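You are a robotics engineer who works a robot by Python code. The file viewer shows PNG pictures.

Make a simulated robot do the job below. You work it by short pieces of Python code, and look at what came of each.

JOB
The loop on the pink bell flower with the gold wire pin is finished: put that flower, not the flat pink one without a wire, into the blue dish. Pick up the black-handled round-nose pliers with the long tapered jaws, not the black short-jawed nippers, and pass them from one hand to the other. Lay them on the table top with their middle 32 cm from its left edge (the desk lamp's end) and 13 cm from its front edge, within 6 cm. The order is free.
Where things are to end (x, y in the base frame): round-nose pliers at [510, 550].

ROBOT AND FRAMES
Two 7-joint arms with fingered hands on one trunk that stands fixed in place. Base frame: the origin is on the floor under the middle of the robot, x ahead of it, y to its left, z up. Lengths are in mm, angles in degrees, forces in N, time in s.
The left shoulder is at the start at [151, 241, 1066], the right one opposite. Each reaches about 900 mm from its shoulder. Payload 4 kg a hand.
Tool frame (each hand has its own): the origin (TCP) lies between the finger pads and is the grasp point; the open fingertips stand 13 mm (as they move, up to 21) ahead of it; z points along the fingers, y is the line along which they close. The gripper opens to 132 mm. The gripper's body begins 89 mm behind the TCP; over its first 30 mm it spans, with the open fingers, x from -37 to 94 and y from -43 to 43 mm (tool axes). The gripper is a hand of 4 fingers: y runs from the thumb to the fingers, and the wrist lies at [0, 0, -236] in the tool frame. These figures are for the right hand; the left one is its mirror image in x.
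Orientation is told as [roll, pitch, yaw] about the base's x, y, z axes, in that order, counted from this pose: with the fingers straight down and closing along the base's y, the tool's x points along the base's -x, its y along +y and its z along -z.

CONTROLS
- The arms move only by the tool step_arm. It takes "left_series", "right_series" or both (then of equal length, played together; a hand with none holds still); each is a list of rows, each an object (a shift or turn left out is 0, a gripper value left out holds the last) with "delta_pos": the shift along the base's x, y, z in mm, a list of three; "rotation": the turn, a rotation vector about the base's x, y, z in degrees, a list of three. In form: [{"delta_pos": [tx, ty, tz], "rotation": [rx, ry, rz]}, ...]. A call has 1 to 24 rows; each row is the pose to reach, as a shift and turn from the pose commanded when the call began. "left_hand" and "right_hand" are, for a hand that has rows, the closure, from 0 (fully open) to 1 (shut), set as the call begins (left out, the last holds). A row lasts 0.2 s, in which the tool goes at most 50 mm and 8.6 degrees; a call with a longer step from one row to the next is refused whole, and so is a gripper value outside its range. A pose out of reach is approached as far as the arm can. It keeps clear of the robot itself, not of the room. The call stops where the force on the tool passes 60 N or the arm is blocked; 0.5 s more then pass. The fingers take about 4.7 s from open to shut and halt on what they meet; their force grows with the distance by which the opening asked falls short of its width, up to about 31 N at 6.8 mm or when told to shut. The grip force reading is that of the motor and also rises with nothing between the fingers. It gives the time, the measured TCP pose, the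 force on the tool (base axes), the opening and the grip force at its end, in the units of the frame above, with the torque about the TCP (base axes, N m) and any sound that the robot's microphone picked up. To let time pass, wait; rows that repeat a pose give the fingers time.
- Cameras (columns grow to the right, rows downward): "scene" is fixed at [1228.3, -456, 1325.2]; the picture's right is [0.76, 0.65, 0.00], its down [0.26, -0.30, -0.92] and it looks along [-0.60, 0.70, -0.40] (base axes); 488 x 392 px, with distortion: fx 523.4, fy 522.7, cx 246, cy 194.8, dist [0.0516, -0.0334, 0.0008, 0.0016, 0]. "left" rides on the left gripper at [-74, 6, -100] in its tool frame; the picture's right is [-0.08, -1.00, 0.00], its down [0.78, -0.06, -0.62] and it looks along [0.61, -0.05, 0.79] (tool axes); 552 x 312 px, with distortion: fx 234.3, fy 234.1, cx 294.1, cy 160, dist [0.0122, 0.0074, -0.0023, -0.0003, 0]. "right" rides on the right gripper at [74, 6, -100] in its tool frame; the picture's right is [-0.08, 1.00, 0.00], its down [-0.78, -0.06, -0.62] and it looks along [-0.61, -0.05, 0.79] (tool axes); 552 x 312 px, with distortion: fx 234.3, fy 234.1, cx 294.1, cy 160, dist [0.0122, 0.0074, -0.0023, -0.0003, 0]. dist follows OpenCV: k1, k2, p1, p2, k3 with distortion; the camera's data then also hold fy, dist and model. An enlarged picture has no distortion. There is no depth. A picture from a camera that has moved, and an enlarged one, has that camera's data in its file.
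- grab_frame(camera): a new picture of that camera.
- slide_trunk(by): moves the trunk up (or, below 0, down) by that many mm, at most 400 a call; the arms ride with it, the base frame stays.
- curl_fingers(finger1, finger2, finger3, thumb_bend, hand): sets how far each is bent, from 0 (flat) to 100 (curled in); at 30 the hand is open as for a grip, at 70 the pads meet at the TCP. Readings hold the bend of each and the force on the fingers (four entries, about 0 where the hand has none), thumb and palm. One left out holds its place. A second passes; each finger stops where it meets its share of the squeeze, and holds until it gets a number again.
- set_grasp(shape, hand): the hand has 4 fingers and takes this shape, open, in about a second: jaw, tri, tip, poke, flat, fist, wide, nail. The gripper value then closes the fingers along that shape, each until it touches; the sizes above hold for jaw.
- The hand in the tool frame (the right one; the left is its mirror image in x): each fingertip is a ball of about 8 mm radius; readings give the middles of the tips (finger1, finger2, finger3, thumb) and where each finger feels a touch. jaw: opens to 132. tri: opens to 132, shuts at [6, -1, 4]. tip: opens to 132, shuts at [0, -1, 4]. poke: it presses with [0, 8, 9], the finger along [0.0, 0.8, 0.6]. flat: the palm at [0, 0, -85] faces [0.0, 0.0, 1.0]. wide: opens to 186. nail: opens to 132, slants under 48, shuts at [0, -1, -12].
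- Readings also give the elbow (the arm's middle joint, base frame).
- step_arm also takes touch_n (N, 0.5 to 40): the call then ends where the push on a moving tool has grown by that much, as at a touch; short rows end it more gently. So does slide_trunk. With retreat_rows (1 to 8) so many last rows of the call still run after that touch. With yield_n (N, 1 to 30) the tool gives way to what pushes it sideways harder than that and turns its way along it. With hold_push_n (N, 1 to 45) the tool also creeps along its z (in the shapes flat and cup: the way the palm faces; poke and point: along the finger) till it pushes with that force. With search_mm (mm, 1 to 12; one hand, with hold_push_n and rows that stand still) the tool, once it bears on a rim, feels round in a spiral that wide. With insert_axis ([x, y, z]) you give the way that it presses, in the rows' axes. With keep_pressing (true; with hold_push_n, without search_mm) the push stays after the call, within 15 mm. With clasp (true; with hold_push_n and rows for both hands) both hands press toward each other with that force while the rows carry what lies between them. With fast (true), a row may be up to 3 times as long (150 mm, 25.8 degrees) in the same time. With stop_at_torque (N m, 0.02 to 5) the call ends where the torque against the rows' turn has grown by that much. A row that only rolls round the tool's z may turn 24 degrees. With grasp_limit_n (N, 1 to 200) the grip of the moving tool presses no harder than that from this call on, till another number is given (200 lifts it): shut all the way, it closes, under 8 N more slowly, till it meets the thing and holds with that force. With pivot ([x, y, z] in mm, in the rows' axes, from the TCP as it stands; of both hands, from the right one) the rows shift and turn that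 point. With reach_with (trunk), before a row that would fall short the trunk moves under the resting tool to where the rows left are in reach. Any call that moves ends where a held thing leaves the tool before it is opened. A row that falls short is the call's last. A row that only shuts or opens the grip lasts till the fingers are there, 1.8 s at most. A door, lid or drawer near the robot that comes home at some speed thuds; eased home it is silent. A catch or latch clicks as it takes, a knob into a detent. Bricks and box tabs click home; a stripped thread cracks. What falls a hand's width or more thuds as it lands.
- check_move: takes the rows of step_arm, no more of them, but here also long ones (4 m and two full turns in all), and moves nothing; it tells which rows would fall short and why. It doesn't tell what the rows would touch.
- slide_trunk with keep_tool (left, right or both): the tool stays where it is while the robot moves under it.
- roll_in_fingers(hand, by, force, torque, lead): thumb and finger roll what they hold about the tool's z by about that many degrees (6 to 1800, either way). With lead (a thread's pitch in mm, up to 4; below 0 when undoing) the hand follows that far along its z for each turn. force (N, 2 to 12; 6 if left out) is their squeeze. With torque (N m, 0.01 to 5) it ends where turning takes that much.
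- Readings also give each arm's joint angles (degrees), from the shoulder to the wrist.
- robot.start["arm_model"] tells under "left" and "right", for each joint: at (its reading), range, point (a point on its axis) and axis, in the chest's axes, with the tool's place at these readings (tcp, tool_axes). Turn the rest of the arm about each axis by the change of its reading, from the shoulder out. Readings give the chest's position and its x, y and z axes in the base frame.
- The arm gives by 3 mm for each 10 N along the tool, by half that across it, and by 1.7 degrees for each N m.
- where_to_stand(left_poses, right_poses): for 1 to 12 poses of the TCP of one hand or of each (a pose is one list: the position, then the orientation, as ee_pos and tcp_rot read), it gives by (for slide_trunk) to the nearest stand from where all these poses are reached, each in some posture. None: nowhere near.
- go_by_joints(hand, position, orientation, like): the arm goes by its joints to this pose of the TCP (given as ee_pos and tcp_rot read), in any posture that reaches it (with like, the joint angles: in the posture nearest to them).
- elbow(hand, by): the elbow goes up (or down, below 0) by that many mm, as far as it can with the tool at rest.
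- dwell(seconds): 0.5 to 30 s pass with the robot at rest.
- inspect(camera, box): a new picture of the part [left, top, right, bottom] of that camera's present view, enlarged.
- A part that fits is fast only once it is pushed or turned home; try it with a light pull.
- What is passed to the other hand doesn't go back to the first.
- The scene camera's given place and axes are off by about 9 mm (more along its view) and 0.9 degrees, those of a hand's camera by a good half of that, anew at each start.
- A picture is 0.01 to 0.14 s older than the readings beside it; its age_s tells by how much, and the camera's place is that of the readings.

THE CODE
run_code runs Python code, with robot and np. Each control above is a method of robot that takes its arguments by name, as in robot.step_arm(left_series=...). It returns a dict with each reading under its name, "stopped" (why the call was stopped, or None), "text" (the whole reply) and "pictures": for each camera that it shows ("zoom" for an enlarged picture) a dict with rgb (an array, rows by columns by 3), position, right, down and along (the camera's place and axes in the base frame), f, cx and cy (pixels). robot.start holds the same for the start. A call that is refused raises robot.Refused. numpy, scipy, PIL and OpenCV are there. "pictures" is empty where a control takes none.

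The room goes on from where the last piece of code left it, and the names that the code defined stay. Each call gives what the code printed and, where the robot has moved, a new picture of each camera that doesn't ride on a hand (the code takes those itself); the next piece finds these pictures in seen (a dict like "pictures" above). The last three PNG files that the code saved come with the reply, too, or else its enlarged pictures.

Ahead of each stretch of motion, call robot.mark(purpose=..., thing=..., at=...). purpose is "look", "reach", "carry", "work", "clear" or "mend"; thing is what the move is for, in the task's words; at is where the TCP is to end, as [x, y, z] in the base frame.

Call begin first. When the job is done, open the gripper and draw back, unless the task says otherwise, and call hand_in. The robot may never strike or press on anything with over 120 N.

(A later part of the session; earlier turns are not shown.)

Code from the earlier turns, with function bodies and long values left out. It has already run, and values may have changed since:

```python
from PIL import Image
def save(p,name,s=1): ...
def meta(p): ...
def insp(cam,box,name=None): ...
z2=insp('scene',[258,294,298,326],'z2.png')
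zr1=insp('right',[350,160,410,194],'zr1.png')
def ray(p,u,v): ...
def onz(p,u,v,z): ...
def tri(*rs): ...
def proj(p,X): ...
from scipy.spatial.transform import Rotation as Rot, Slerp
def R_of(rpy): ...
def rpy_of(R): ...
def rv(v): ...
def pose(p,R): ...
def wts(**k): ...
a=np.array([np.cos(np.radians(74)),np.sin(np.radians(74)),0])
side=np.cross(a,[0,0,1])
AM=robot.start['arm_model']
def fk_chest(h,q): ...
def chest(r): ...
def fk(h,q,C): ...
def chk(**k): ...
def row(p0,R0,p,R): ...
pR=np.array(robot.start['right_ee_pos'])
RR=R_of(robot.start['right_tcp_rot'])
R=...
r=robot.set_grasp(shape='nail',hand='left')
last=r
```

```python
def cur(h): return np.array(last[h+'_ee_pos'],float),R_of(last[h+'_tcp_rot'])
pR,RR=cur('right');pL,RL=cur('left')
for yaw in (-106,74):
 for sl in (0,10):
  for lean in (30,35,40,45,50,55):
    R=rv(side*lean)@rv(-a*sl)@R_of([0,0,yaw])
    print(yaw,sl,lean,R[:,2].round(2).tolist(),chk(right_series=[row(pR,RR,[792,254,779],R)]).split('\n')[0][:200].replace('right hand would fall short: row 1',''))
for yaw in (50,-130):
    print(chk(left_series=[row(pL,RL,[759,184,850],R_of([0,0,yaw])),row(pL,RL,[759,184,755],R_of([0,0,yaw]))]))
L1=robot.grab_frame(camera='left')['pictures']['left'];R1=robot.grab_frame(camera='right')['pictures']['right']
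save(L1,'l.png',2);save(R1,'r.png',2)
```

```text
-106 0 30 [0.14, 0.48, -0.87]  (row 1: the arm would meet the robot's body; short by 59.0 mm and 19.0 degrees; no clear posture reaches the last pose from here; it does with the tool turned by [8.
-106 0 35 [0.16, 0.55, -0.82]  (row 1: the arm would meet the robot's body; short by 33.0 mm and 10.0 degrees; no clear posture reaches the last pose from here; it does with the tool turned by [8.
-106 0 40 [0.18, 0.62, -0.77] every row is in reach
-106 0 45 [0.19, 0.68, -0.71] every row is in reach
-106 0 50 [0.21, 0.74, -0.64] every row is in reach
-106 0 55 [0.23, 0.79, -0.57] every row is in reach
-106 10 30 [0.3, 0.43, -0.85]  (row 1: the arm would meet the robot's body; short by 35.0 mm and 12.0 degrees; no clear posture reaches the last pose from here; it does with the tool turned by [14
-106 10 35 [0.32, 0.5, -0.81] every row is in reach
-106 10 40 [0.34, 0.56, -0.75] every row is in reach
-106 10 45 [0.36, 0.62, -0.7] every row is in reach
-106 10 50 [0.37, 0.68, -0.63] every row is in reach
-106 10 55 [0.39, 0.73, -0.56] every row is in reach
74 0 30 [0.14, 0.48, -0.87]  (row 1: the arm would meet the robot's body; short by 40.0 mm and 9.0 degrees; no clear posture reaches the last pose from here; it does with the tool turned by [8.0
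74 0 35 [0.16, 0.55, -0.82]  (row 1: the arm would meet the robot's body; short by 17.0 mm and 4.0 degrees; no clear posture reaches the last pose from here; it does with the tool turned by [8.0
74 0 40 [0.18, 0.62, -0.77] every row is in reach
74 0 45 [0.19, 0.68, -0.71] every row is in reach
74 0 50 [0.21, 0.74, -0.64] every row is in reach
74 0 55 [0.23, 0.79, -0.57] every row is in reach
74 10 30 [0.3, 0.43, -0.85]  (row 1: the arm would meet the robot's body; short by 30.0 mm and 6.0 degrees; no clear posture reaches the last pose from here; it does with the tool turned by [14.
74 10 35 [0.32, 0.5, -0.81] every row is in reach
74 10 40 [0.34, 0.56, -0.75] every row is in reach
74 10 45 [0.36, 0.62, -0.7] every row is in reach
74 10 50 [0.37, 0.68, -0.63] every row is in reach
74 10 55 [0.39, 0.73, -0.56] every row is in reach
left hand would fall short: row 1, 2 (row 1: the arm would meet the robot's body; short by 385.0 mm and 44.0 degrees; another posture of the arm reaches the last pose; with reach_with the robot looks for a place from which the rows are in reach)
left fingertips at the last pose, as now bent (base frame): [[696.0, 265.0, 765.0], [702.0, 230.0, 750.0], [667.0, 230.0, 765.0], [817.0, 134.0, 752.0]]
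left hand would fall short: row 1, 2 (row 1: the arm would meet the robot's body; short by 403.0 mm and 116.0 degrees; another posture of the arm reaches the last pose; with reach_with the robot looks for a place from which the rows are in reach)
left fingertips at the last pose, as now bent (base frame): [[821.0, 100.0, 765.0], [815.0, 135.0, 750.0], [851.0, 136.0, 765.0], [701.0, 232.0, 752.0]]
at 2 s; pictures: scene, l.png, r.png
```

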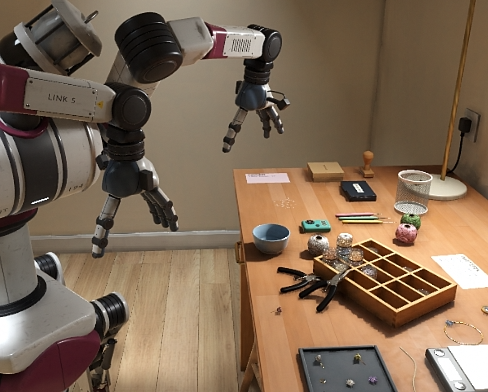

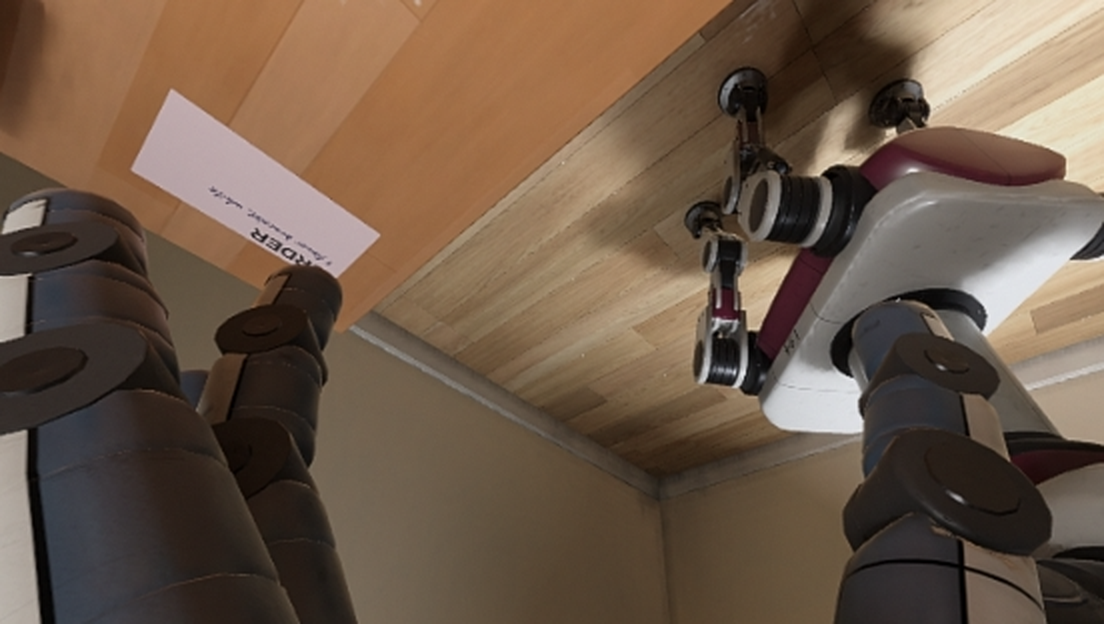

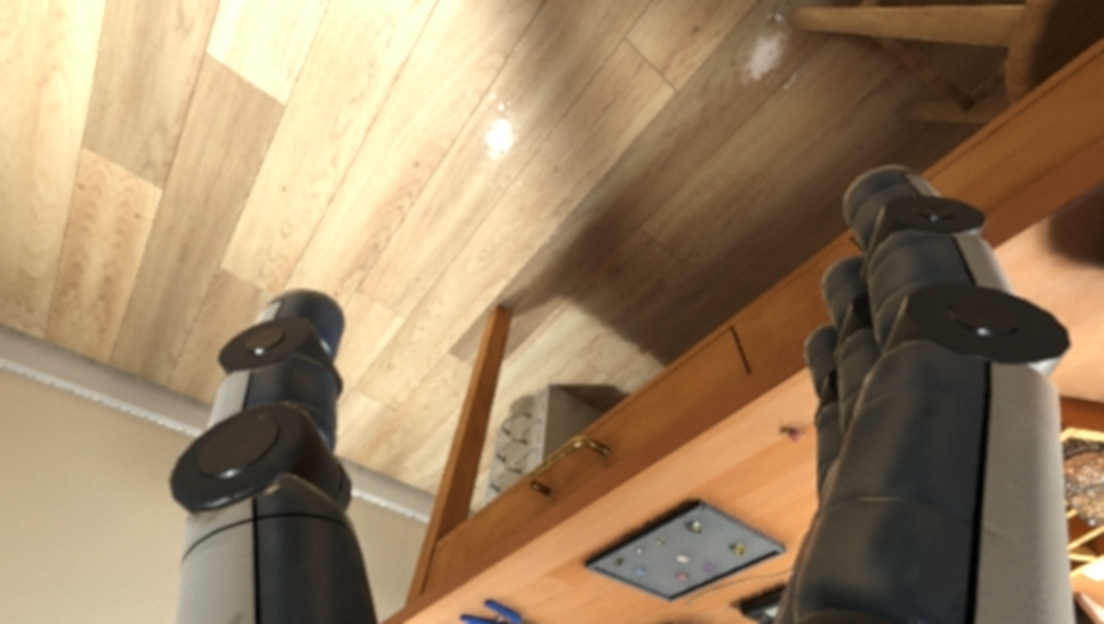

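```python
from scipy.optimize import least_squares
C=chest(last)
def ik(h,p,R,q0,w=0.02,qref=None,fix=None):
    rg=np.array(AM[h]['range']);qref=np.array(q0 if qref is None else qref,float)
    def f(q):
        pp,RRr,_,_=fk(h,q,C)
        e=[pp-p,3*Rot.from_matrix(RRr@R.T).as_rotvec(degrees=True),w*(q-qref)]
        if fix: e.append([3*(q[fix[0]]-fix[1])])
        return np.concatenate(e)
    s=least_squares(f,np.clip(q0,rg[:,0]+.1,rg[:,1]-.1),bounds=(rg[:,0],rg[:,1]))
    return s.x,np.linalg.norm(s.fun[:6])
qL=np.array(last['left_joint angles'])
for q3 in (-60,-30,0,30,60):
    q,e=ik('left',np.array([759,184,840.]),R_of([0,0,65]),np.array([140,0,q3,50,0,-60,0.]),fix=(2,q3))
    print(q3,q,round(e,2),fk('left',q,C)[2][3])
    for s in (.25,.5,.75):
        p,R,pts,_=fk('left',qL+(q-qL)*s,C);print('     ',p,rpy_of(R),pts[3])
for mid in ([600,480,900],[680,450,890],[720,400,880]):
    print(chk(left_series=[row(pL,RL,mid,R_of([0,0,30])),row(pL,RL,[759,184,840],R_of([0,0,65]))]).split('\n')[0])
```

```text
-60 [150.5 -23.  -57.6  48.7  60.  -97.7 135.9] 43.31 [ 519.3  130.  1080.8]
      [546.7 471.8 940.4] [ 6.6  7.9 17.5] [ 483.5  154.3 1168.2]
      [657.5 415.1 915.8] [ 8.6  5.1 33.5] [ 498.6  146.6 1140.1]
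      [740.8 317.3 878.9] [ 7.8  4.8 49.3] [ 510.6  138.5 1110.8]
-30 [169.1 -23.  -28.   71.5  39.3 -72.1 136.9] 9.22 [ 473.5  119.5 1163.2]
      [521.7 465.1 917.1] [ 6.1 10.5 16.2] [ 469.3  153.4 1186.6]
      [617.9 411.1 884.5] [ 9.7  6.7 31.7] [ 472.2  143.5 1178.5]
      [702.7 316.3 855.2] [ 7.4  1.9 47.5] [ 473.7  132.1 1170.6]
0 [170.   -6.7  -0.   65.4   4.8 -69.9 158.1] 17.18 [ 487.7  200.7 1177.2]
      [501.9 465.3 891. ] [ 6.2 20.1 16.7] [ 474.6  176.1 1188.2]
      [592.2 412.9 840.8] [16.1 18.2 32. ] [ 481.6  186.8 1182.3]
      [686.6 314.7 813.8] [16.4  7.6 46. ] [ 486.   194.6 1178.2]
30 [169.   11.9  27.2  70.7 -27.1 -69.  172. ] 17.1 [ 487.4  297.7 1173.4]
      [467.5 457.7 860.2] [ 3.9 30.6 16. ] [ 480.5  202.  1187.1]
      [542.2 405.  793.1] [19.5 31.8 29.8] [ 489.2  236.6 1179. ]
      [649.  305.6 770.6] [20.3 15.4 39.8] [ 491.5  267.3 1174. ]
60 [153.   20.   56.7  56.7 -50.5 -88.7 172. ] 46.38 [ 519.5  333.9 1096.1]
      [463.  433.7 836.2] [-2.4 42.4  6.2] [ 496.9  211.9 1165.7]
      [536.2 359.9 758.1] [16.7 49.3 14.5] [ 515.6  253.6 1135.6]
      [650.5 252.1 746. ] [21.8 27.6 24.3] [ 522.8  292.  1111.9]
left hand would fall short: row 2 (row 2: the arm would meet the robot's body; short by 324.0 mm and 33.0 degrees; another posture of the arm reaches the last pose; with reach_with the robot looks for a place from which the rows are in reach)
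left hand would fall short: row 2 (row 2: the arm would meet the robot's body; short by 259.0 mm and 32.0 degrees; another posture of the arm reaches the last pose; with reach_with the robot looks for a place from which the rows are in reach)
left hand would fall short: row 1, 2 (row 1: the arm would meet the robot's body; short by 159.0 mm and 16.0 degrees; another posture of the arm reaches the last pose; with reach_with the robot looks for a place from which the rows are in reach)
at 2 s; pictures: scene
```

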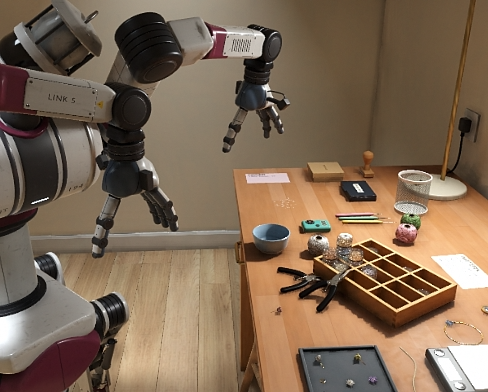

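```python
rng=np.random.default_rng(0)
def iks(h,p,R,q3s,n=6):
    rg=np.array(AM[h]['range']);out=[]
    for q3 in q3s:
        sols=[]
        for k in range(n):
            q0=rg[:,0]+rng.random(7)*(rg[:,1]-rg[:,0]);q0[0]=120;q0[1]=15;q0[2]=q3;q0[3]=70
            q,e=ik(h,np.array(p,float),R,q0,w=1e-4,fix=(2,q3))
            if e<0.5 and not any(np.abs(q-s).max()<3 for s in sols): sols.append(q)
        out+=sols
    return out
for p,yaw in (([759,184,830],65),([759,184,755],65),([759,184,830],-115),([759,184,755],-115),([607,351,800],-115)):
    print(p,yaw)
    for q in iks('left',p,R_of([0,0,yaw]),(-30,0,30,60,90,120),n=4): print('  ',q,fk('left',q,C)[2][3])
```

```text
[759, 184, 830] 65
   [169.3  13.3  30.   75.6 145.9  65.6   2. ] [ 485.   304.6 1174.5]
   [155.6  26.2  60.   75.6 117.5  80.3  15.7] [ 502.7  368.5 1106. ]
   [ 155.6   26.2   60.    75.5  -62.4  -80.3 -164.3] [ 502.7  368.4 1106.1]
   [ 138.4   30.3   90.    75.5  -83.4  -96.5 -159.4] [ 517.4  387.5 1027.3]
   [138.4  30.3  90.   75.5  96.6  96.5  20.6] [ 517.4  387.5 1027.3]
   [121.2  26.2 120.   75.5  75.4 113.3  19.4] [528.3 368.5 947.9]
[759, 184, 755] 65
   [168.   -7.4   0.   77.7   5.9 -51.  157. ] [ 494.   196.4 1167.2]
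   [162.4  13.9  30.   77.8 141.1  57.9   5. ] [ 506.2  307.9 1139.7]
   [148.3  27.1  60.   77.8 111.8  74.1  18. ] [ 514.7  373.5 1067.1]
   [ 148.3   27.1   60.    77.7  -68.2  -74.1 -161.9] [ 514.7  373.4 1067.1]
   [130.6  31.3  90.   77.8  91.   91.   21.5] [518.8 392.7 985.3]
   [ 130.6   31.3   90.    77.8  -88.9  -91.  -158.5] [518.8 392.7 985.3]
   [113.   27.1 120.   77.7  70.2 108.   18.6] [518.9 373.5 903.4]
   [ 113.    27.1  120.    77.8 -109.8 -108.  -161.3] [518.9 373.5 903.4]
[759, 184, 830] -115
   [169.3  13.3  30.   75.5 -34.1 -65.6   2. ] [ 485.   304.6 1174.5]
   [155.6  26.2  60.   75.5 -62.5 -80.3  15.7] [ 502.7  368.5 1106.1]
   [ 155.6   26.2   60.    75.6  117.5   80.3 -164.3] [ 502.7  368.5 1106. ]
   [138.4  30.3  90.   75.6 -83.4 -96.5  20.6] [ 517.4  387.5 1027.3]
   [ 138.4   30.3   90.    75.6   96.6   96.5 -159.4] [ 517.4  387.5 1027.3]
   [ 121.2   26.2  120.    75.6 -104.6 -113.4   19.4] [528.3 368.5 947.9]
   [ 121.2   26.2  120.    75.5   75.4  113.3 -160.6] [528.3 368.5 947.9]
[759, 184, 755] -115
   [168.   -7.4  -0.   77.7   5.9 -51.  -23. ] [ 494.   196.4 1167.2]
   [162.4  13.9  30.   77.7 -38.9 -57.9   5. ] [ 506.2  307.9 1139.7]
   [148.3  27.1  60.   77.8 -68.2 -74.1  18.1] [ 514.7  373.4 1067.1]
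   [130.6  31.3  90.   77.8 -88.9 -91.   21.5] [518.8 392.7 985.3]
   [ 113.    27.1  120.    77.8 -109.8 -108.    18.7] [518.9 373.5 903.4]
   [ 113.    27.1  120.    77.8   70.2  108.  -161.4] [518.9 373.5 903.4]
[607, 351, 800] -115
   [162.2  66.2  60.  112.8 -78.  -85.8  17.7] [ 354.4  543.9 1053.3]
   [ 162.2   66.2   60.   112.8  102.    85.8 -162.3] [ 354.4  543.9 1053.3]
   [137.6  68.8  90.  112.8 -84.1 -96.1  19.4] [360.8 549.4 999.9]
   [ 113.    66.2  120.   112.8   89.8  106.4 -160.1] [370.2 543.9 946.8]
   [ 113.    66.2  120.   112.8  -90.2 -106.4   19.9] [370.2 543.9 946.8]
at 2 s; pictures: none, as the robot has not moved
```

```python
for p in ([750,200,900],[740,220,930],[770,230,920],[790,260,920]):
  for q3 in (55,75):
    q,e=ik('left',np.array(p,float),R_of([0,0,-150]),np.array([155,26,q3,75,-62,-80,-16.]),w=1e-4,fix=(2,q3))
    print(p,q,round(e,2))
    for s in (.2,.35,.5,.65,.8):
        pp,R,pts,_=fk('left',qL+(q-qL)*s,C);print('     ',pp,rpy_of(R))
```

```text
[750, 200, 900] [165.   25.8  55.   73.8 -54.5 -84.3 -23.8] 0.0
      [433.6 441.8 858.6] [-29.1  24.4 -36.5]
      [454.7 411.2 813.2] [-47.4  17.7 -66.5]
      [498.4 371.7 778.7] [-51.8   3.4 -91. ]
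      [563.8 318.  765. ] [ -43.1   -8.4 -113. ]
      [643.8 256.4 789.4] [ -25.6  -11.3 -133.6]
[750, 200, 900] [154.2  30.2  75.   73.8 -68.9 -94.3 -18.4] 0.0
      [422.6 425.5 845. ] [-36.8  26.9 -41.4]
      [436.5 388.  797.3] [-58.7  16.7 -74.1]
      [477.9 343.4 760. ] [-62.   -1.2 -98.9]
      [546.1 284.4 745.4] [ -49.3  -14.  -121.5]
      [633.2 224.2 775.8] [ -27.8  -14.4 -141.1]
[740, 220, 930] [168.3  28.1  55.   74.2 -53.8 -87.5 -25.4] 0.0
      [432.9 439.6 860.7] [-29.7  23.4 -36.2]
      [453.5 408.3 819. ] [-47.7  16.  -65.6]
      [496.6 370.3 789.8] [-51.9   1.6 -89.8]
      [561.4 320.6 782.4] [ -42.8  -10.1 -112.2]
      [639.8 265.7 813. ] [ -25.2  -12.3 -133.3]
[740, 220, 930] [157.5  32.5  75.   74.2 -67.5 -97.2 -19.9] 0.0
      [422.6 423.3 847.1] [-37.2  25.8 -40.9]
      [436.4 384.9 803.1] [-58.7  15.1 -72.9]
      [477.7 341.9 771.5] [-61.8  -2.8 -97.5]
      [545.6 287.5 763.4] [ -49.   -15.3 -120.5]
      [631.  234.4 800. ] [ -27.5  -15.2 -140.7]
[770, 230, 920] [164.3  25.5  55.   65.5 -54.3 -88.4 -30.3] 0.0
      [442.2 444.  861.9] [-29.2  23.6 -38.4]
      [470.3 414.2 817.7] [-46.8  16.  -68.7]
      [520.2 374.7 785.7] [-50.3   1.7 -93.2]
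      [589.5 322.4 777.1] [ -41.    -9.5 -115.4]
      [669.9 267.4 807.9] [ -23.8  -11.3 -135.3]
[770, 230, 920] [154.7  29.5  75.   65.5 -69.2 -97.4 -25.5] 0.0
      [432.1 428.6 848.6] [-36.6  25.8 -43.3]
      [454.2 391.9 801.2] [-57.2  14.7 -76.1]
      [503.1 346.5 766.2] [ -59.4   -2.9 -101. ]
      [576.1 288.4 757.7] [ -46.2  -14.5 -123.8]
      [663.2 235.3 795.7] [ -25.7  -13.8 -142.6]
[790, 260, 920] [161.8  25.2  55.   57.8 -55.2 -90.6 -36.4] 0.0
      [449.3 447.6 863.5] [-29.3  23.3 -40.5]
      [483.5 419.3 818.6] [-46.4  15.  -71.4]
      [538.9 380.  786.2] [-49.1   0.5 -96.1]
      [612.1 328.9 779.1] [ -39.2  -10.1 -118.2]
      [693.4 279.8 812.1] [ -22.4  -11.1 -137.3]
[790, 260, 920] [153.2  28.7  75.   57.8 -70.7 -98.7 -32.3] 0.0
      [439.8 432.9 850.5] [-36.4  25.3 -45.4]
      [469.1 397.7 801.8] [-56.1  13.4 -78.7]
      [524.8 351.7 766.3] [ -57.1   -4.1 -103.9]
      [602.4 294.2 760.4] [ -43.5  -14.6 -126.7]
      [690.  247.5 801.7] [ -23.7  -13.  -144.5]
at 2 s; pictures: none, as the robot has not moved
```

```python
def short(t): return t.split('\n')[0][:170]
for mids in ([[700,560,900],[800,400,880]],[[650,520,900],[790,420,880],[810,300,870]],[[600,600,900],[750,520,880],[800,350,870]],[[740,500,920],[830,330,900]],[[680,480,870],[770,350,860]]):
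    n=len(mids)+1
    rows=[row(pL,RL,m,R_of([0,0,-150*(i+1)/n])) for i,m in enumerate(mids+[[759,184,840]])]
    print(mids,short(chk(left_series=rows)))
for p,q3,yaw in (([780,380,900],0,-100),([790,320,900],20,-130),([800,300,920],20,-130),([800,300,880],20,-130),([680,470,920],-45,-70),([730,420,910],-25,-70)):
    q,e=ik('left',np.array(p,float),R_of([0,0,yaw]),np.array([165,6,q3,55,-q3,-80,-16.]),w=1e-4,fix=(2,q3))
    print(p,q,round(e,2))
    for s in (.2,.35,.5,.65,.8):
        pp,R,pts,_=fk('left',qL+(q-qL)*s,C);print('     ',pp,rpy_of(R))
```

```text
[[700, 560, 900], [800, 400, 880]] left hand would fall short: row 3 (row 3: the arm would meet the robot's body; short by 136.0 mm and 31.0 degrees; another posture of the arm reaches the last pose; with 
[[650, 520, 900], [790, 420, 880], [810, 300, 870]] left hand would fall short: row 4 (row 4: the arm would meet the robot's body; short by 111.0 mm and 32.0 degrees; another posture of the arm reaches the last pose; with 
[[600, 600, 900], [750, 520, 880], [800, 350, 870]] left hand would fall short: row 4 (row 4: the arm would meet the robot's body; short by 114.0 mm and 25.0 degrees; another posture of the arm reaches the last pose; with 
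[[740, 500, 920], [830, 330, 900]] left hand would fall short: row 3 (row 3: the arm would meet the robot's body; short by 112.0 mm and 33.0 degrees; another posture of the arm reaches the last pose; with 
[[680, 480, 870], [770, 350, 860]] left hand would fall short: row 3 (row 3: the arm would meet the robot's body; short by 140.0 mm and 41.0 degrees; another posture of the arm reaches the last pose; with 
[780, 380, 900] [170.   14.6  -0.   51.9  -9.7 -80.2 -19.1] 7.45
      [474.7 484.7 902.8] [-11.4  18.7 -24. ]
      [520.8 479.7 873.8] [-19.5  18.9 -43.2]
      [576.3 464.7 850.9] [-23.6  14.7 -60.7]
      [638.6 440.6 840.7] [-22.3   8.7 -75.5]
      [703.5 411.8 850.1] [-16.    3.3 -87.7]
[790, 320, 900] [170.   18.3  20.1  56.6 -27.4 -79.4 -34.2] 2.03
      [464.1 473.  887.4] [-17.6  20.4 -31.3]
      [505.7 459.9 850.8] [-29.3  17.7 -56.2]
      [561.5 435.9 822.9] [-33.5   9.5 -78. ]
      [628.5 400.5 812.2] [-29.4   1.1 -96.9]
      [700.9 360.1 828.3] [ -19.    -3.2 -113.6]
[800, 300, 920] [169.6  15.1  20.   52.2 -25.  -82.2 -34.1] 0.0
      [471.9 471.3 890.8] [-17.   20.1 -31.8]
      [518.5 455.5 856.4] [-28.3  17.6 -56.9]
      [577.5 427.5 831.4] [-32.3   9.8 -78.8]
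      [645.3 387.9 824.5] [-28.3   1.9 -97.7]
      [715.7 343.6 844.8] [ -18.1   -2.3 -114.1]
[800, 300, 880] [168.1  16.2  20.   57.  -26.3 -76.5 -32.7] 0.0
      [465.7 473.9 885.9] [-16.8  20.8 -31.2]
      [508.7 460.4 846.9] [-28.4  18.7 -56.2]
      [565.5 434.4 815.6] [-32.8  10.8 -78.2]
      [633.3 395.4 800.9] [-28.9   2.4 -97.1]
      [706.8 349.5 813. ] [ -18.6   -2.2 -113.6]
[680, 470, 920] [170.    0.2 -49.6  66.8  32.6 -83.7 -25.1] 22.36
      [475.4 495.2 935. ] [ -3.   11.4 -14.6]
      [513.6 501.3 927.2] [ -5.5  11.5 -25.7]
      [553.8 502.3 919.4] [ -7.6  10.3 -36.6]
      [595.4 498.4 913.3] [ -8.6   8.1 -47.1]
      [637.3 489.8 910.4] [ -8.4   5.1 -57.2]
[730, 420, 910] [170.    7.1 -26.6  54.5  14.3 -84.7  -6.1] 24.9
      [480.6 491.  922.4] [ -5.8  15.  -15.8]
      [525.6 491.6 905.6] [-10.2  16.3 -28.2]
      [574.8 484.5 891.4] [-13.3  14.9 -40. ]
      [626.4 470.4 883.3] [-14.2  11.6 -50.7]
      [678.3 451.1 885.1] [-12.6   7.2 -59.9]
at 2 s; pictures: scene
```

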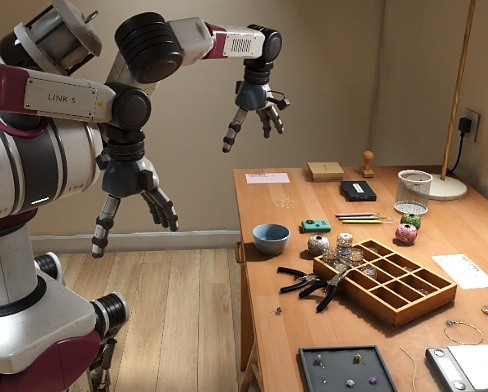

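```python
for m in ([720,450,930],[740,420,930],[760,400,930]):
    print(m,short(chk(left_series=[row(pL,RL,m,R_of([0,0,-80]))])))
    qm,e=ik('left',np.array(m,float),R_of([0,0,-80]),qL,w=1e-2);print(qm,e)
    for p,q3 in (([765,225,910],50),([755,205,900],50)):
        q,e=ik('left',np.array(p,float),R_of([0,0,-150]),np.array([155,26,q3,75,-62,-80,-16.]),w=1e-4,fix=(2,q3))
        print(' ',p,q,round(e,2))
        for s in (.25,.5,.65,.8):
            pp,R,pts,_=fk('left',qm+(q-qm)*s,C);print('     ',pp,rpy_of(R))
```

```text
[720, 450, 930] every row is in reach
[164.6  -7.6 -62.9  67.4  49.6 -86.6 -39.9] 0.0028374493441642675
  [765, 225, 910] [166.4  24.6  50.   68.3 -50.8 -84.7 -30.3] 0.0
      [680.8 394.7 835.1] [-18.6  -7.8 -92.3]
      [672.2 330.5 802.4] [ -23.6  -14.9 -111.5]
      [686.9 293.8 808.4] [ -19.6  -15.8 -125.1]
      [715.2 259.8 835.2] [ -12.1  -12.2 -138.1]
  [755, 205, 900] [166.9  24.   50.   72.3 -50.6 -82.3 -26.8] 0.0
      [677.6 394.6 832.1] [-18.9  -7.5 -91.2]
      [665.3 327.5 796.2] [ -24.5  -14.4 -109.9]
      [678.1 287.6 800.4] [ -20.7  -15.6 -123.6]
      [705.3 249.1 825.6] [ -12.9  -12.2 -137.1]
[740, 420, 930] every row is in reach
[163.1  -9.8 -62.7  64.5  51.4 -88.2 -35.9] 0.0031118344633707523
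  [765, 225, 910] [166.4  24.6  50.   68.3 -50.8 -84.7 -30.3] 0.0
      [693.  378.3 836.4] [-18.6  -6.9 -91.3]
      [677.9 322.  803.3] [ -24.   -14.1 -110.1]
      [689.7 288.4 808.9] [ -20.   -15.4 -123.8]
      [716.1 257.1 835.3] [ -12.4  -12.2 -137.2]
  [755, 205, 900] [166.9  24.   50.   72.3 -50.6 -82.3 -26.8] 0.0
      [689.9 378.4 833.4] [-18.9  -6.6 -90.1]
      [671.  319.1 797. ] [ -24.9  -13.6 -108.4]
      [680.9 282.4 800.8] [ -21.2  -15.1 -122.3]
      [706.2 246.5 825.6] [ -13.2  -12.2 -136.2]
[760, 400, 930] every row is in reach
[161.2 -10.1 -62.8  59.6  52.8 -90.1 -31.8] 0.0038130753052935157
  [765, 225, 910] [166.4  24.6  50.   68.3 -50.8 -84.7 -30.3] 0.0
      [708.  370.8 839. ] [-18.   -6.2 -89.9]
      [687.  320.4 805.3] [ -23.7  -13.2 -108.1]
      [695.3 288.5 810.2] [ -20.   -14.9 -121.9]
      [718.8 257.9 835.8] [ -12.4  -12.1 -135.9]
  [755, 205, 900] [166.9  24.   50.   72.3 -50.6 -82.3 -26.8] 0.0
      [705.1 371.2 835.9] [-18.3  -5.8 -88.7]
      [680.4 317.6 798.8] [ -24.6  -12.7 -106.5]
      [686.8 282.5 802. ] [ -21.1  -14.6 -120.4]
      [709.1 247.2 826.1] [ -13.3  -12.1 -134.9]
at 2 s; pictures: scene
```

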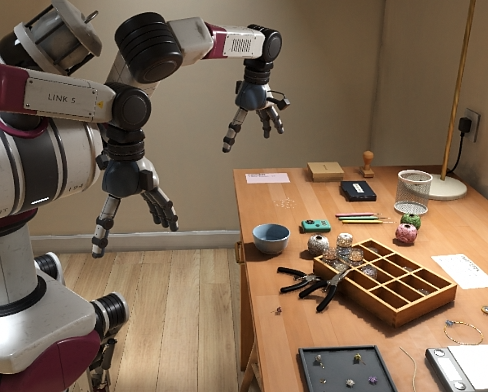

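```python
tp=np.array([750,195,930.])
q,e=ik('left',tp,R_of([0,0,-150]),np.array([155,26,55,75,-62,-80,-16.]),w=1e-4,fix=(2,55));print(q,e)
try:
    r=robot.go_by_joints(hand='left',position=tp.tolist(),orientation=[0,0,-150],like=[float(x) for x in q]); last=r; print(r['text'])
except robot.Refused as ex: print('REF',ex)
```

```text
[167.1  23.9  55.   70.6 -52.2 -87.3 -25.1] 8.940421023623014e-08
time: 7.2
left_ee_pos: [749.3, 195.4, 929.6]
left_tcp_rot: [-0.1, 0.0, -150.1]
left_force: [0.1, 0.6, 0.0]
left_wrist_torque: [0.01, -0.01, -0.01]
left_finger_gap: 132.1
left_gripper_force: 0.0
left_shape: nail
left_bend: [0.0, 30.0, 0.0, 30.0]
left_finger forces: [0.0, 0.1, 0.1, 0.0, 0.1, 0.0]
left_fingertips: [[-23.1, 102.4, -12.7], [-0.4, 73.9, 4.2], [22.7, 103.1, -12.1], [-0.3, -76.3, 4.1]]
left_joint angles: [167.7, 23.6, 54.6, 70.4, -51.7, -87.5, -25.3]
left_elbow: [474.8, 354.3, 1162.3]
right_ee_pos: [534.8, 45.4, 887.2]
right_tcp_rot: [0.1, 0.2, -0.1]
right_force: [-0.4, 0.1, -0.3]
right_wrist_torque: [-0.02, 0.02, 0.0]
right_finger_gap: 131.9
right_gripper_force: 0.0
right_shape: jaw
right_bend: [30.0, 30.0, 30.0, 30.0]
right_finger forces: [0.0, 0.0, 0.0, 0.0, 0.1, 0.1]
right_fingertips: [[23.3, 73.6, 5.3], [-0.6, 73.5, 5.4], [-22.9, 73.9, 4.4], [-0.1, -75.3, 4.0]]
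right_joint angles: [170.3, 8.0, 72.9, 103.7, -51.3, -73.3, -6.4]
right_elbow: [477.9, -257.7, 1193.7]
trunk travel left (down, up): [0.0, 351.0]
chest position: [194.8, -0.1, 988.3]
chest axes: [[0.7732, 0.0, -0.6342], [0.0, 1.0, 0.0], [0.6342, 0.0, 0.7732]]
at 7 s; pictures: scene
```

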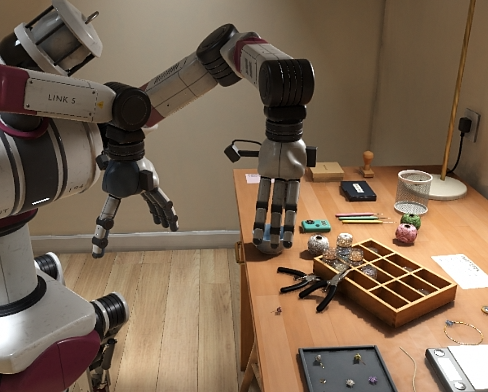

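```python
L2=robot.grab_frame(camera='left')['pictures']['left'];save(L2,'l.png',2); st2=last
def zoom_at(cam,base,X,w,name=None):
    u,v=proj(base,X);H,W=base['rgb'].shape[:2];h=w*H/W
    l=min(max(u-w/2,0),W-w);t=min(max(v-h/2,0),H-h)
    return insp(cam,[int(l),int(t),int(l+w),int(t+h)],name)
zf2=zoom_at('left',L2,[759,184,757],70,'a.png')
zs2=insp('scene',[240,200,310,256],'b.png')
```

```text
at 7 s; pictures: l.png, a.png, b.png
```

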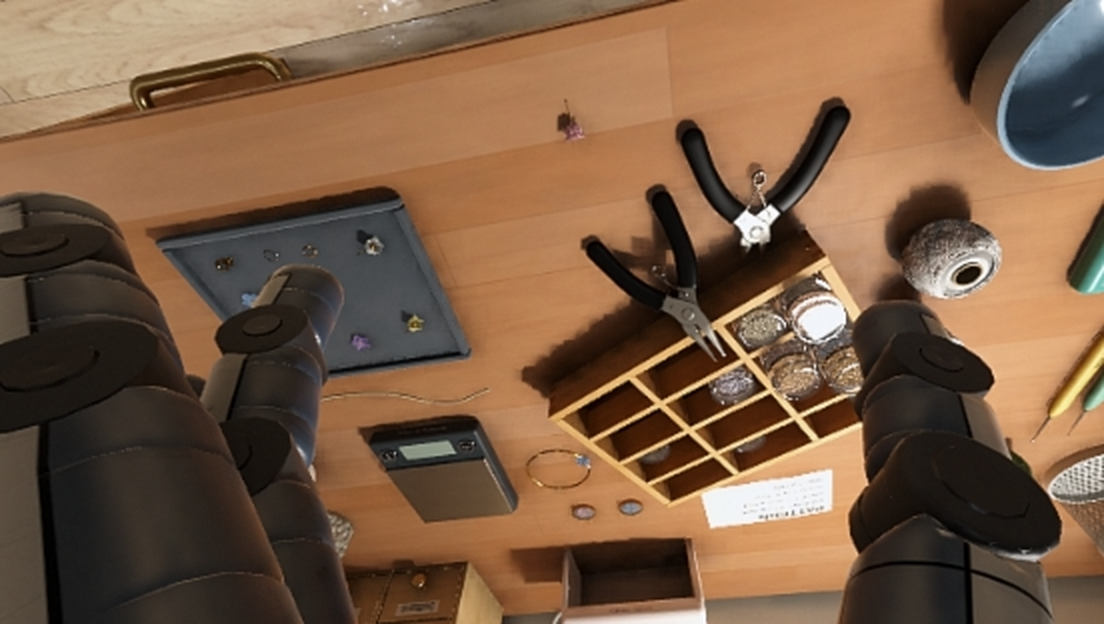

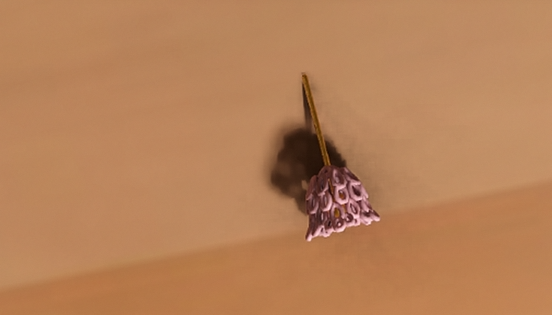

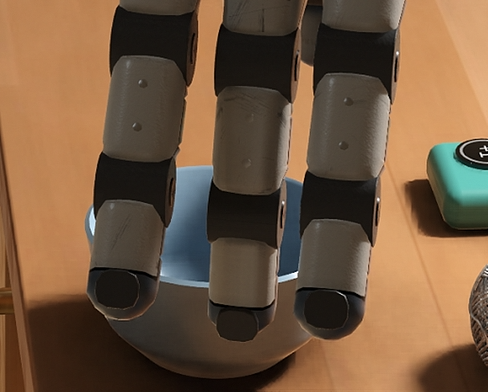

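```python
zp2=insp('left',[235,85,415,187],'a.png')
zn2=insp('left',[300,40,470,136],'b.png')
zd2=insp('left',[390,0,552,92],'c.png')
print('pin end',tri(ray(z2,154,227),ray(zf2,304,73)),tri(ray(zr1,226,124),ray(zf2,304,73)),onz(zf2,304,73,751))
print('pin base',tri(ray(z2,228,202),ray(zf2,328,166)),tri(ray(zr1,270,160),ray(zf2,328,166)))
print('flower',tri(ray(z2,258,192),ray(zf2,338,203)),tri(ray(zr1,291,178),ray(zf2,338,203)),onz(zf2,338,203,756))
print(onz(zf2,306,240,756),onz(zf2,381,219,756))
```

```text
pin end (array([746.8, 178.3, 748.6]), [3.6051436656748552, 3.6051436656751537]) (array([749.9, 177. , 753.1]), [3.783245005790846, 3.7832450057907536]) [748.9 180.7 751. ]
pin base (array([754.2, 187.1, 752.1]), [3.9903612765975787, 3.990361276597648]) (array([757.7, 186. , 755.8]), [3.8956580514362464, 3.895658051436324])
flower (array([757.2, 190.8, 753.5]), [4.165926647353783, 4.165926647353676]) (array([760.4, 189.7, 758.4]), [3.807296082259055, 3.8072960822590445]) [759.6 193.5 756. ]
[766.5 192.6 756. ] [758.  199.9 756. ]
at 7 s; pictures: a.png, b.png, c.png
```

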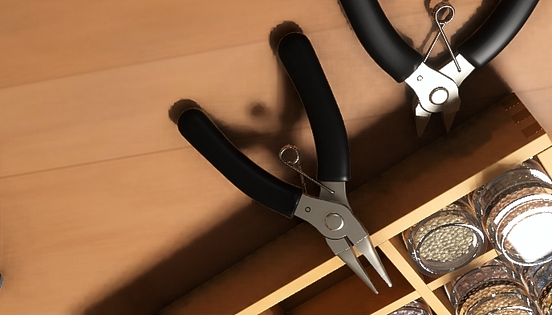

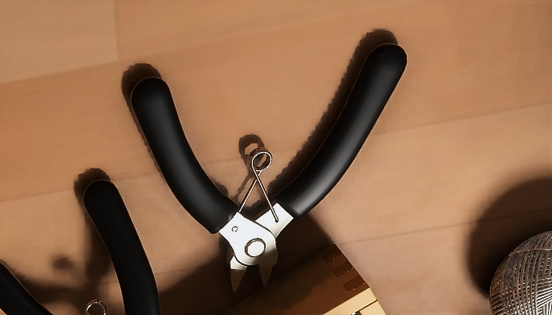

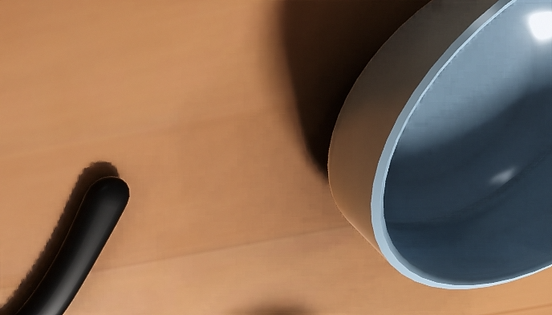

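```python
from scipy.interpolate import PchipInterpolator, CubicSpline
CMD={'left':(np.array([750,195,930.]),R_of([0,0,-150])),'right':cur('right')}
def plan(h,wps,n=None,vmax=40,wmax=7.5,ease=True):
    p0,R0=CMD[h];P=[p0]+[np.array(w[0],float) for w in wps];Rs=[R0]+[w[1] for w in wps]
    d=[0]
    for i in range(1,len(P)):
        ang=np.degrees(Rot.from_matrix(Rs[i]@Rs[i-1].T).magnitude())
        d.append(d[-1]+max(np.linalg.norm(P[i]-P[i-1])/vmax,ang/wmax,1e-3))
    d=np.array(d)
    if n is None: n=int(np.ceil(d[-1]))+(2 if ease else 0)
    w=np.ones(n)
    if ease and n>=4: w[0]=w[-1]=.35;w[1]=w[-2]=.75
    s=np.cumsum(w)/w.sum()*d[-1];s=np.minimum(s,d[-1])
    f=PchipInterpolator(d,np.array(P)) if len(P)>2 else (lambda t:P[0]+(P[1]-P[0])*t/d[-1])
    sl=Slerp(d,Rot.from_matrix(np.array(Rs)))
    return [row(p0,R0,f(t),sl(t).as_matrix()) for t in s]
def show(r,hs=('left','right')):
    print('t',r['time'],'stopped',r['stopped'])
    for h in hs:
        print(h,{k[len(h)+1:]:v for k,v in r.items() if k.startswith(h+'_')})
    ex=[l for l in r['text'].split('\n') if not l.startswith(('left_','right_','time','chest','trunk travel'))]
    if ex: print(ex)
def go(left=None,right=None,n=None,vmax=40,wmax=7.5,ease=True,**kw):
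    global last
    W={h:w for h,w in (('left',left),('right',right)) if w}
    if n is None: n=max(len(plan(h,w,None,vmax,wmax,ease)) for h,w in W.items())
    for h,w in W.items(): kw[h+'_series']=plan(h,w,n,vmax,wmax,ease)
    r=robot.step_arm(**kw); last=r
    for h,w in W.items():
        CMD[h]=cur(h) if (r['stopped'] or 'hold_push_n' in kw or 'yield_n' in kw) else (np.array(w[-1][0],float),w[-1][1])
    show(r,W.keys()); return r
print('tray corner',onz(L2,199,98.5,759))
robot.mark(purpose='reach',thing='pink bell flower with the gold wire pin',at=[759,190,755])
r=go(left=[([758,190,800],R_of([0,0,-148]))],n=18,left_hand=0.82)
L3=robot.grab_frame(camera='left')['pictures']['left'];save(L3,'l.png',2); st3=last
zf3=zoom_at('left',L3,[759,190,780],150,'a.png')
zs3=insp('scene',[240,262,316,323],'b.png')
```

```text
tray corner [850.8 126.2 759. ]
t 11.7 stopped None
left {'ee_pos': [756.7, 190.9, 799.4], 'tcp_rot': [0.3, 0.0, -148.1], 'force': [0.1, 0.2, 0.6], 'wrist_torque': [0.0, 0.0, 0.01], 'finger_gap': 24.1, 'gripper_force': 0.1, 'shape': 'nail', 'bend': [4.0, 69.0, 2.0, 51.0], 'finger forces': [0.1, 0.0, 0.0, 0.0, 0.1, 0.1], 'fingertips': [[-22.6, 98.9, -8.9], [0.1, 20.2, -10.7], [23.0, 101.1, -9.8], [0.2, -22.3, -12.9]], 'joint angles': [154.0, 27.0, 57.7, 77.5, -63.2, -76.4, -17.3], 'elbow': [501.4, 375.2, 1095.3]}
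["left joints allow a turn about the tool's z of: [160.0, -210.0]"]
at 12 s; pictures: scene, l.png, a.png, b.png
```

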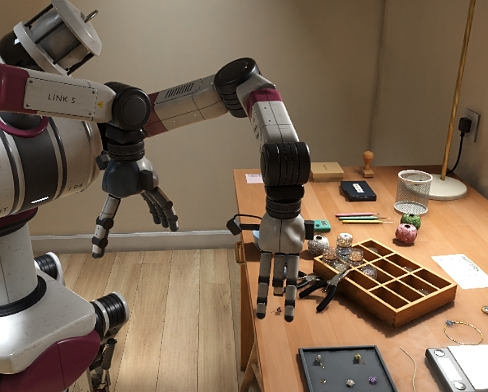

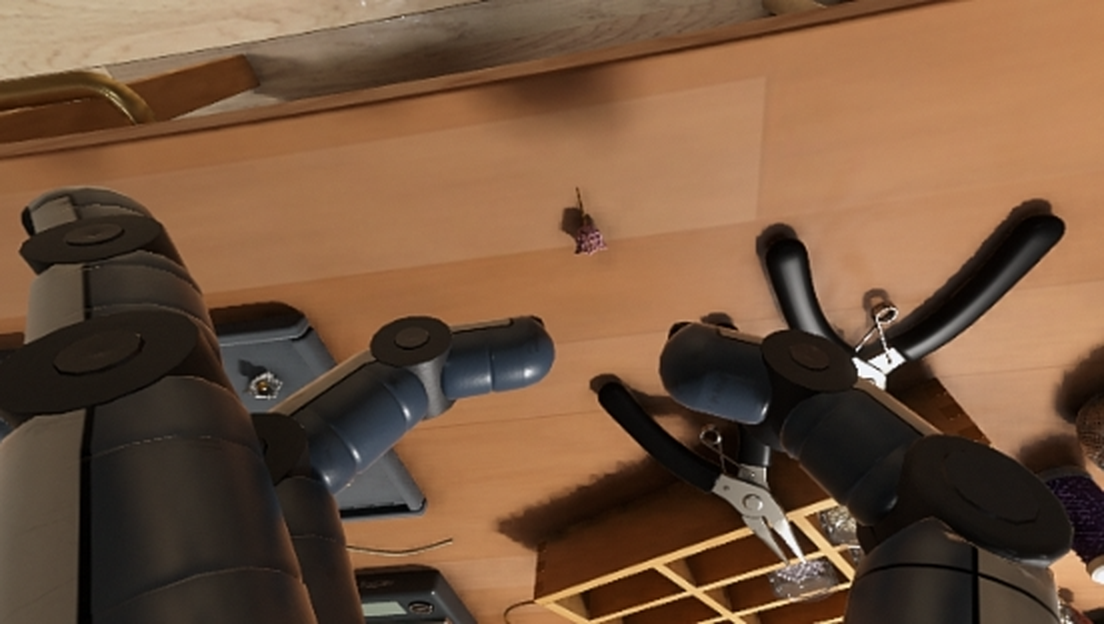

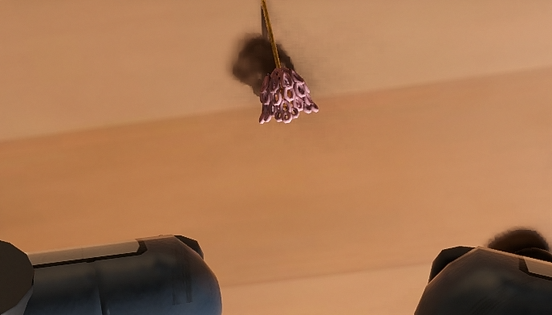

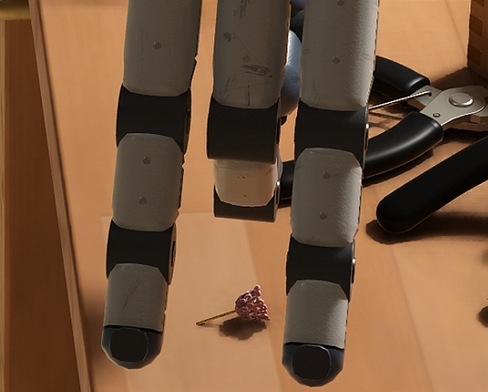

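```python
from PIL import ImageDraw
def tips_w(r,h):
    p=np.array(r[h+'_ee_pos']);R=R_of(r[h+'_tcp_rot']);return np.array(r[h+'_fingertips'])@R.T+p
def overlay(p,pts,rads,name,s=2,col=(0,255,0)):
    im=Image.fromarray(np.asarray(p['rgb']).astype(np.uint8));im=im.resize((im.width*s,im.height*s),Image.LANCZOS);d=ImageDraw.Draw(im)
    for X,rr in zip(pts,rads):
        u,v=proj(p,X)*s;k=rr*p['f']/((np.array(X)-p['position'])@p['along'])*s
        d.ellipse([u-k,v-k,u+k,v+k],outline=col);d.ellipse([u-1,v-1,u+1,v+1],fill=col)
    im.save(name)
zf3=insp('left',[190,88,420,218])
overlay(zf3,tips_w(st3,'left'),[8.3,8.3,8.3,10],'a.png')
overlay(zs3,tips_w(st3,'left'),[8.3,8.3,8.3,10],'b.png')
overlay(zs2,tips_w(st2,'left'),[8.3,8.3,8.3,10],'c.png')
```

```text
at 12 s; pictures: a.png, b.png, c.png
```

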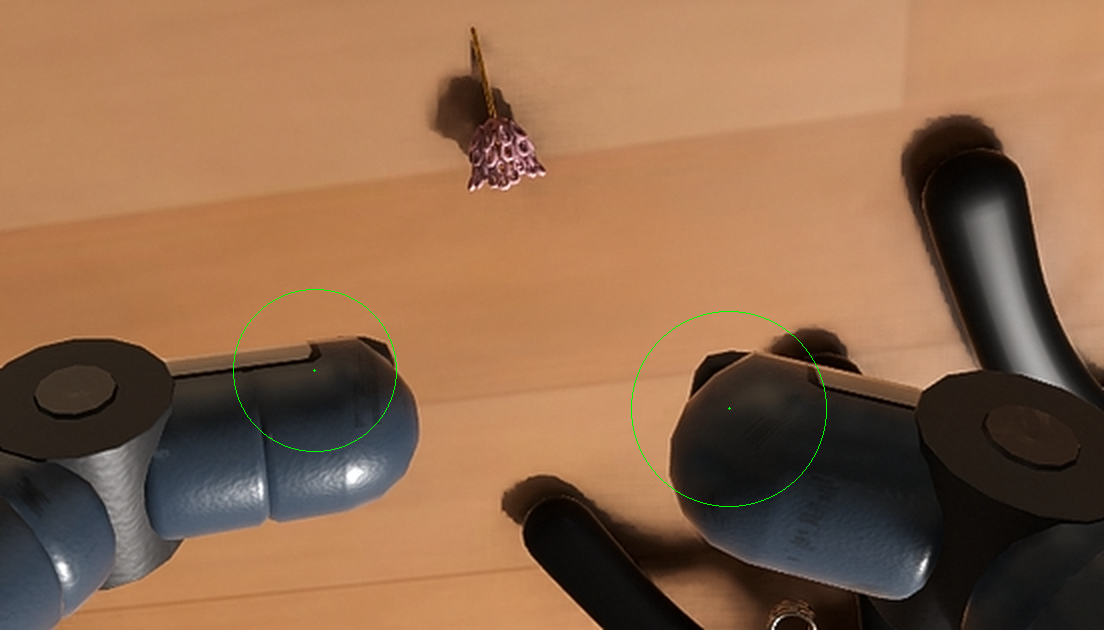

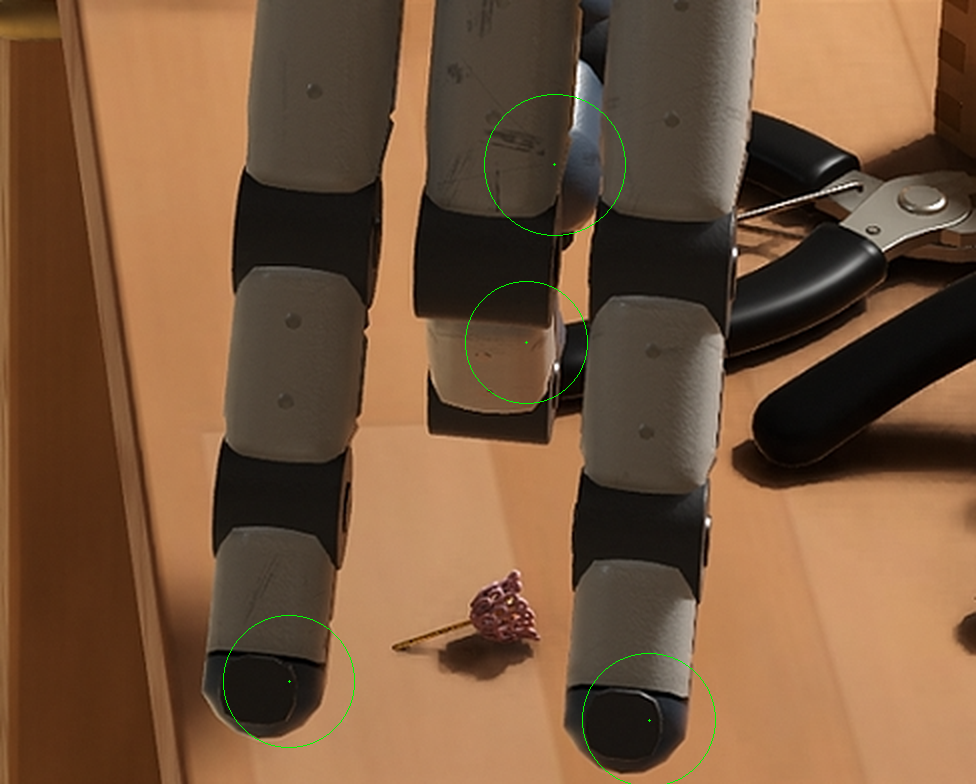

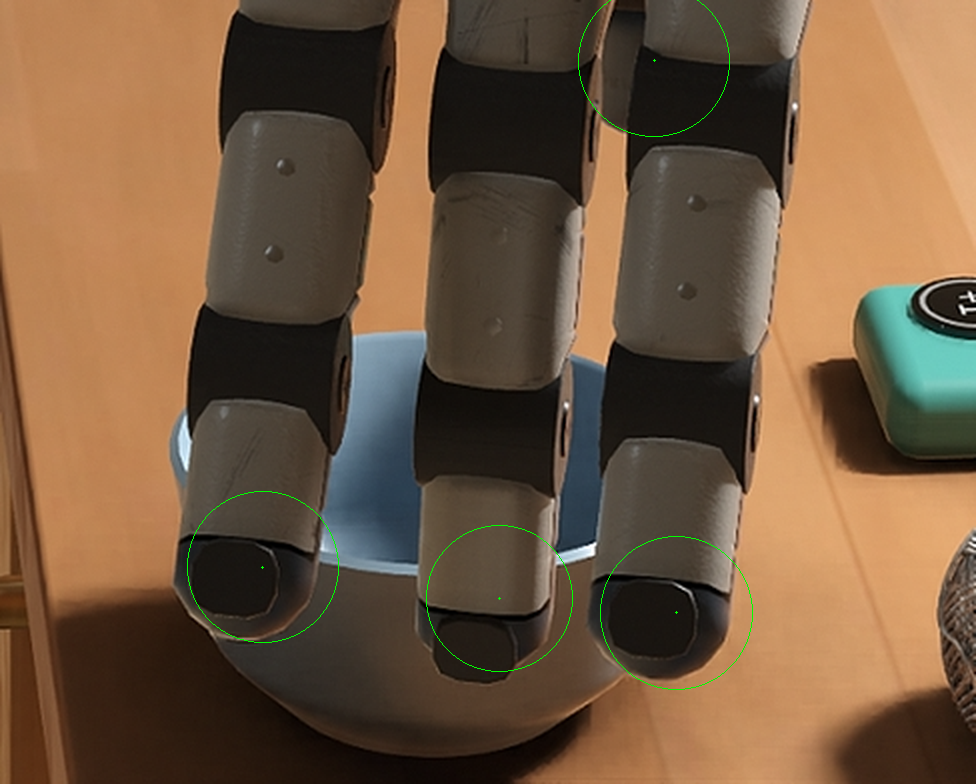

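```python
zp3=insp('left',[280,170,440,300]);save(zp3,'a.png',2)
zrt=insp('right',[370,70,510,200]);overlay(zrt,tips_w(st3,'right'),[8.3,8.3,8.3,10],'b.png')
zrt2=insp('right',[100,125,200,205]);overlay(zrt2,tips_w(st3,'right'),[8.3,8.3,8.3,10],'c.png')
```

```text
at 12 s; pictures: a.png, b.png, c.png
```

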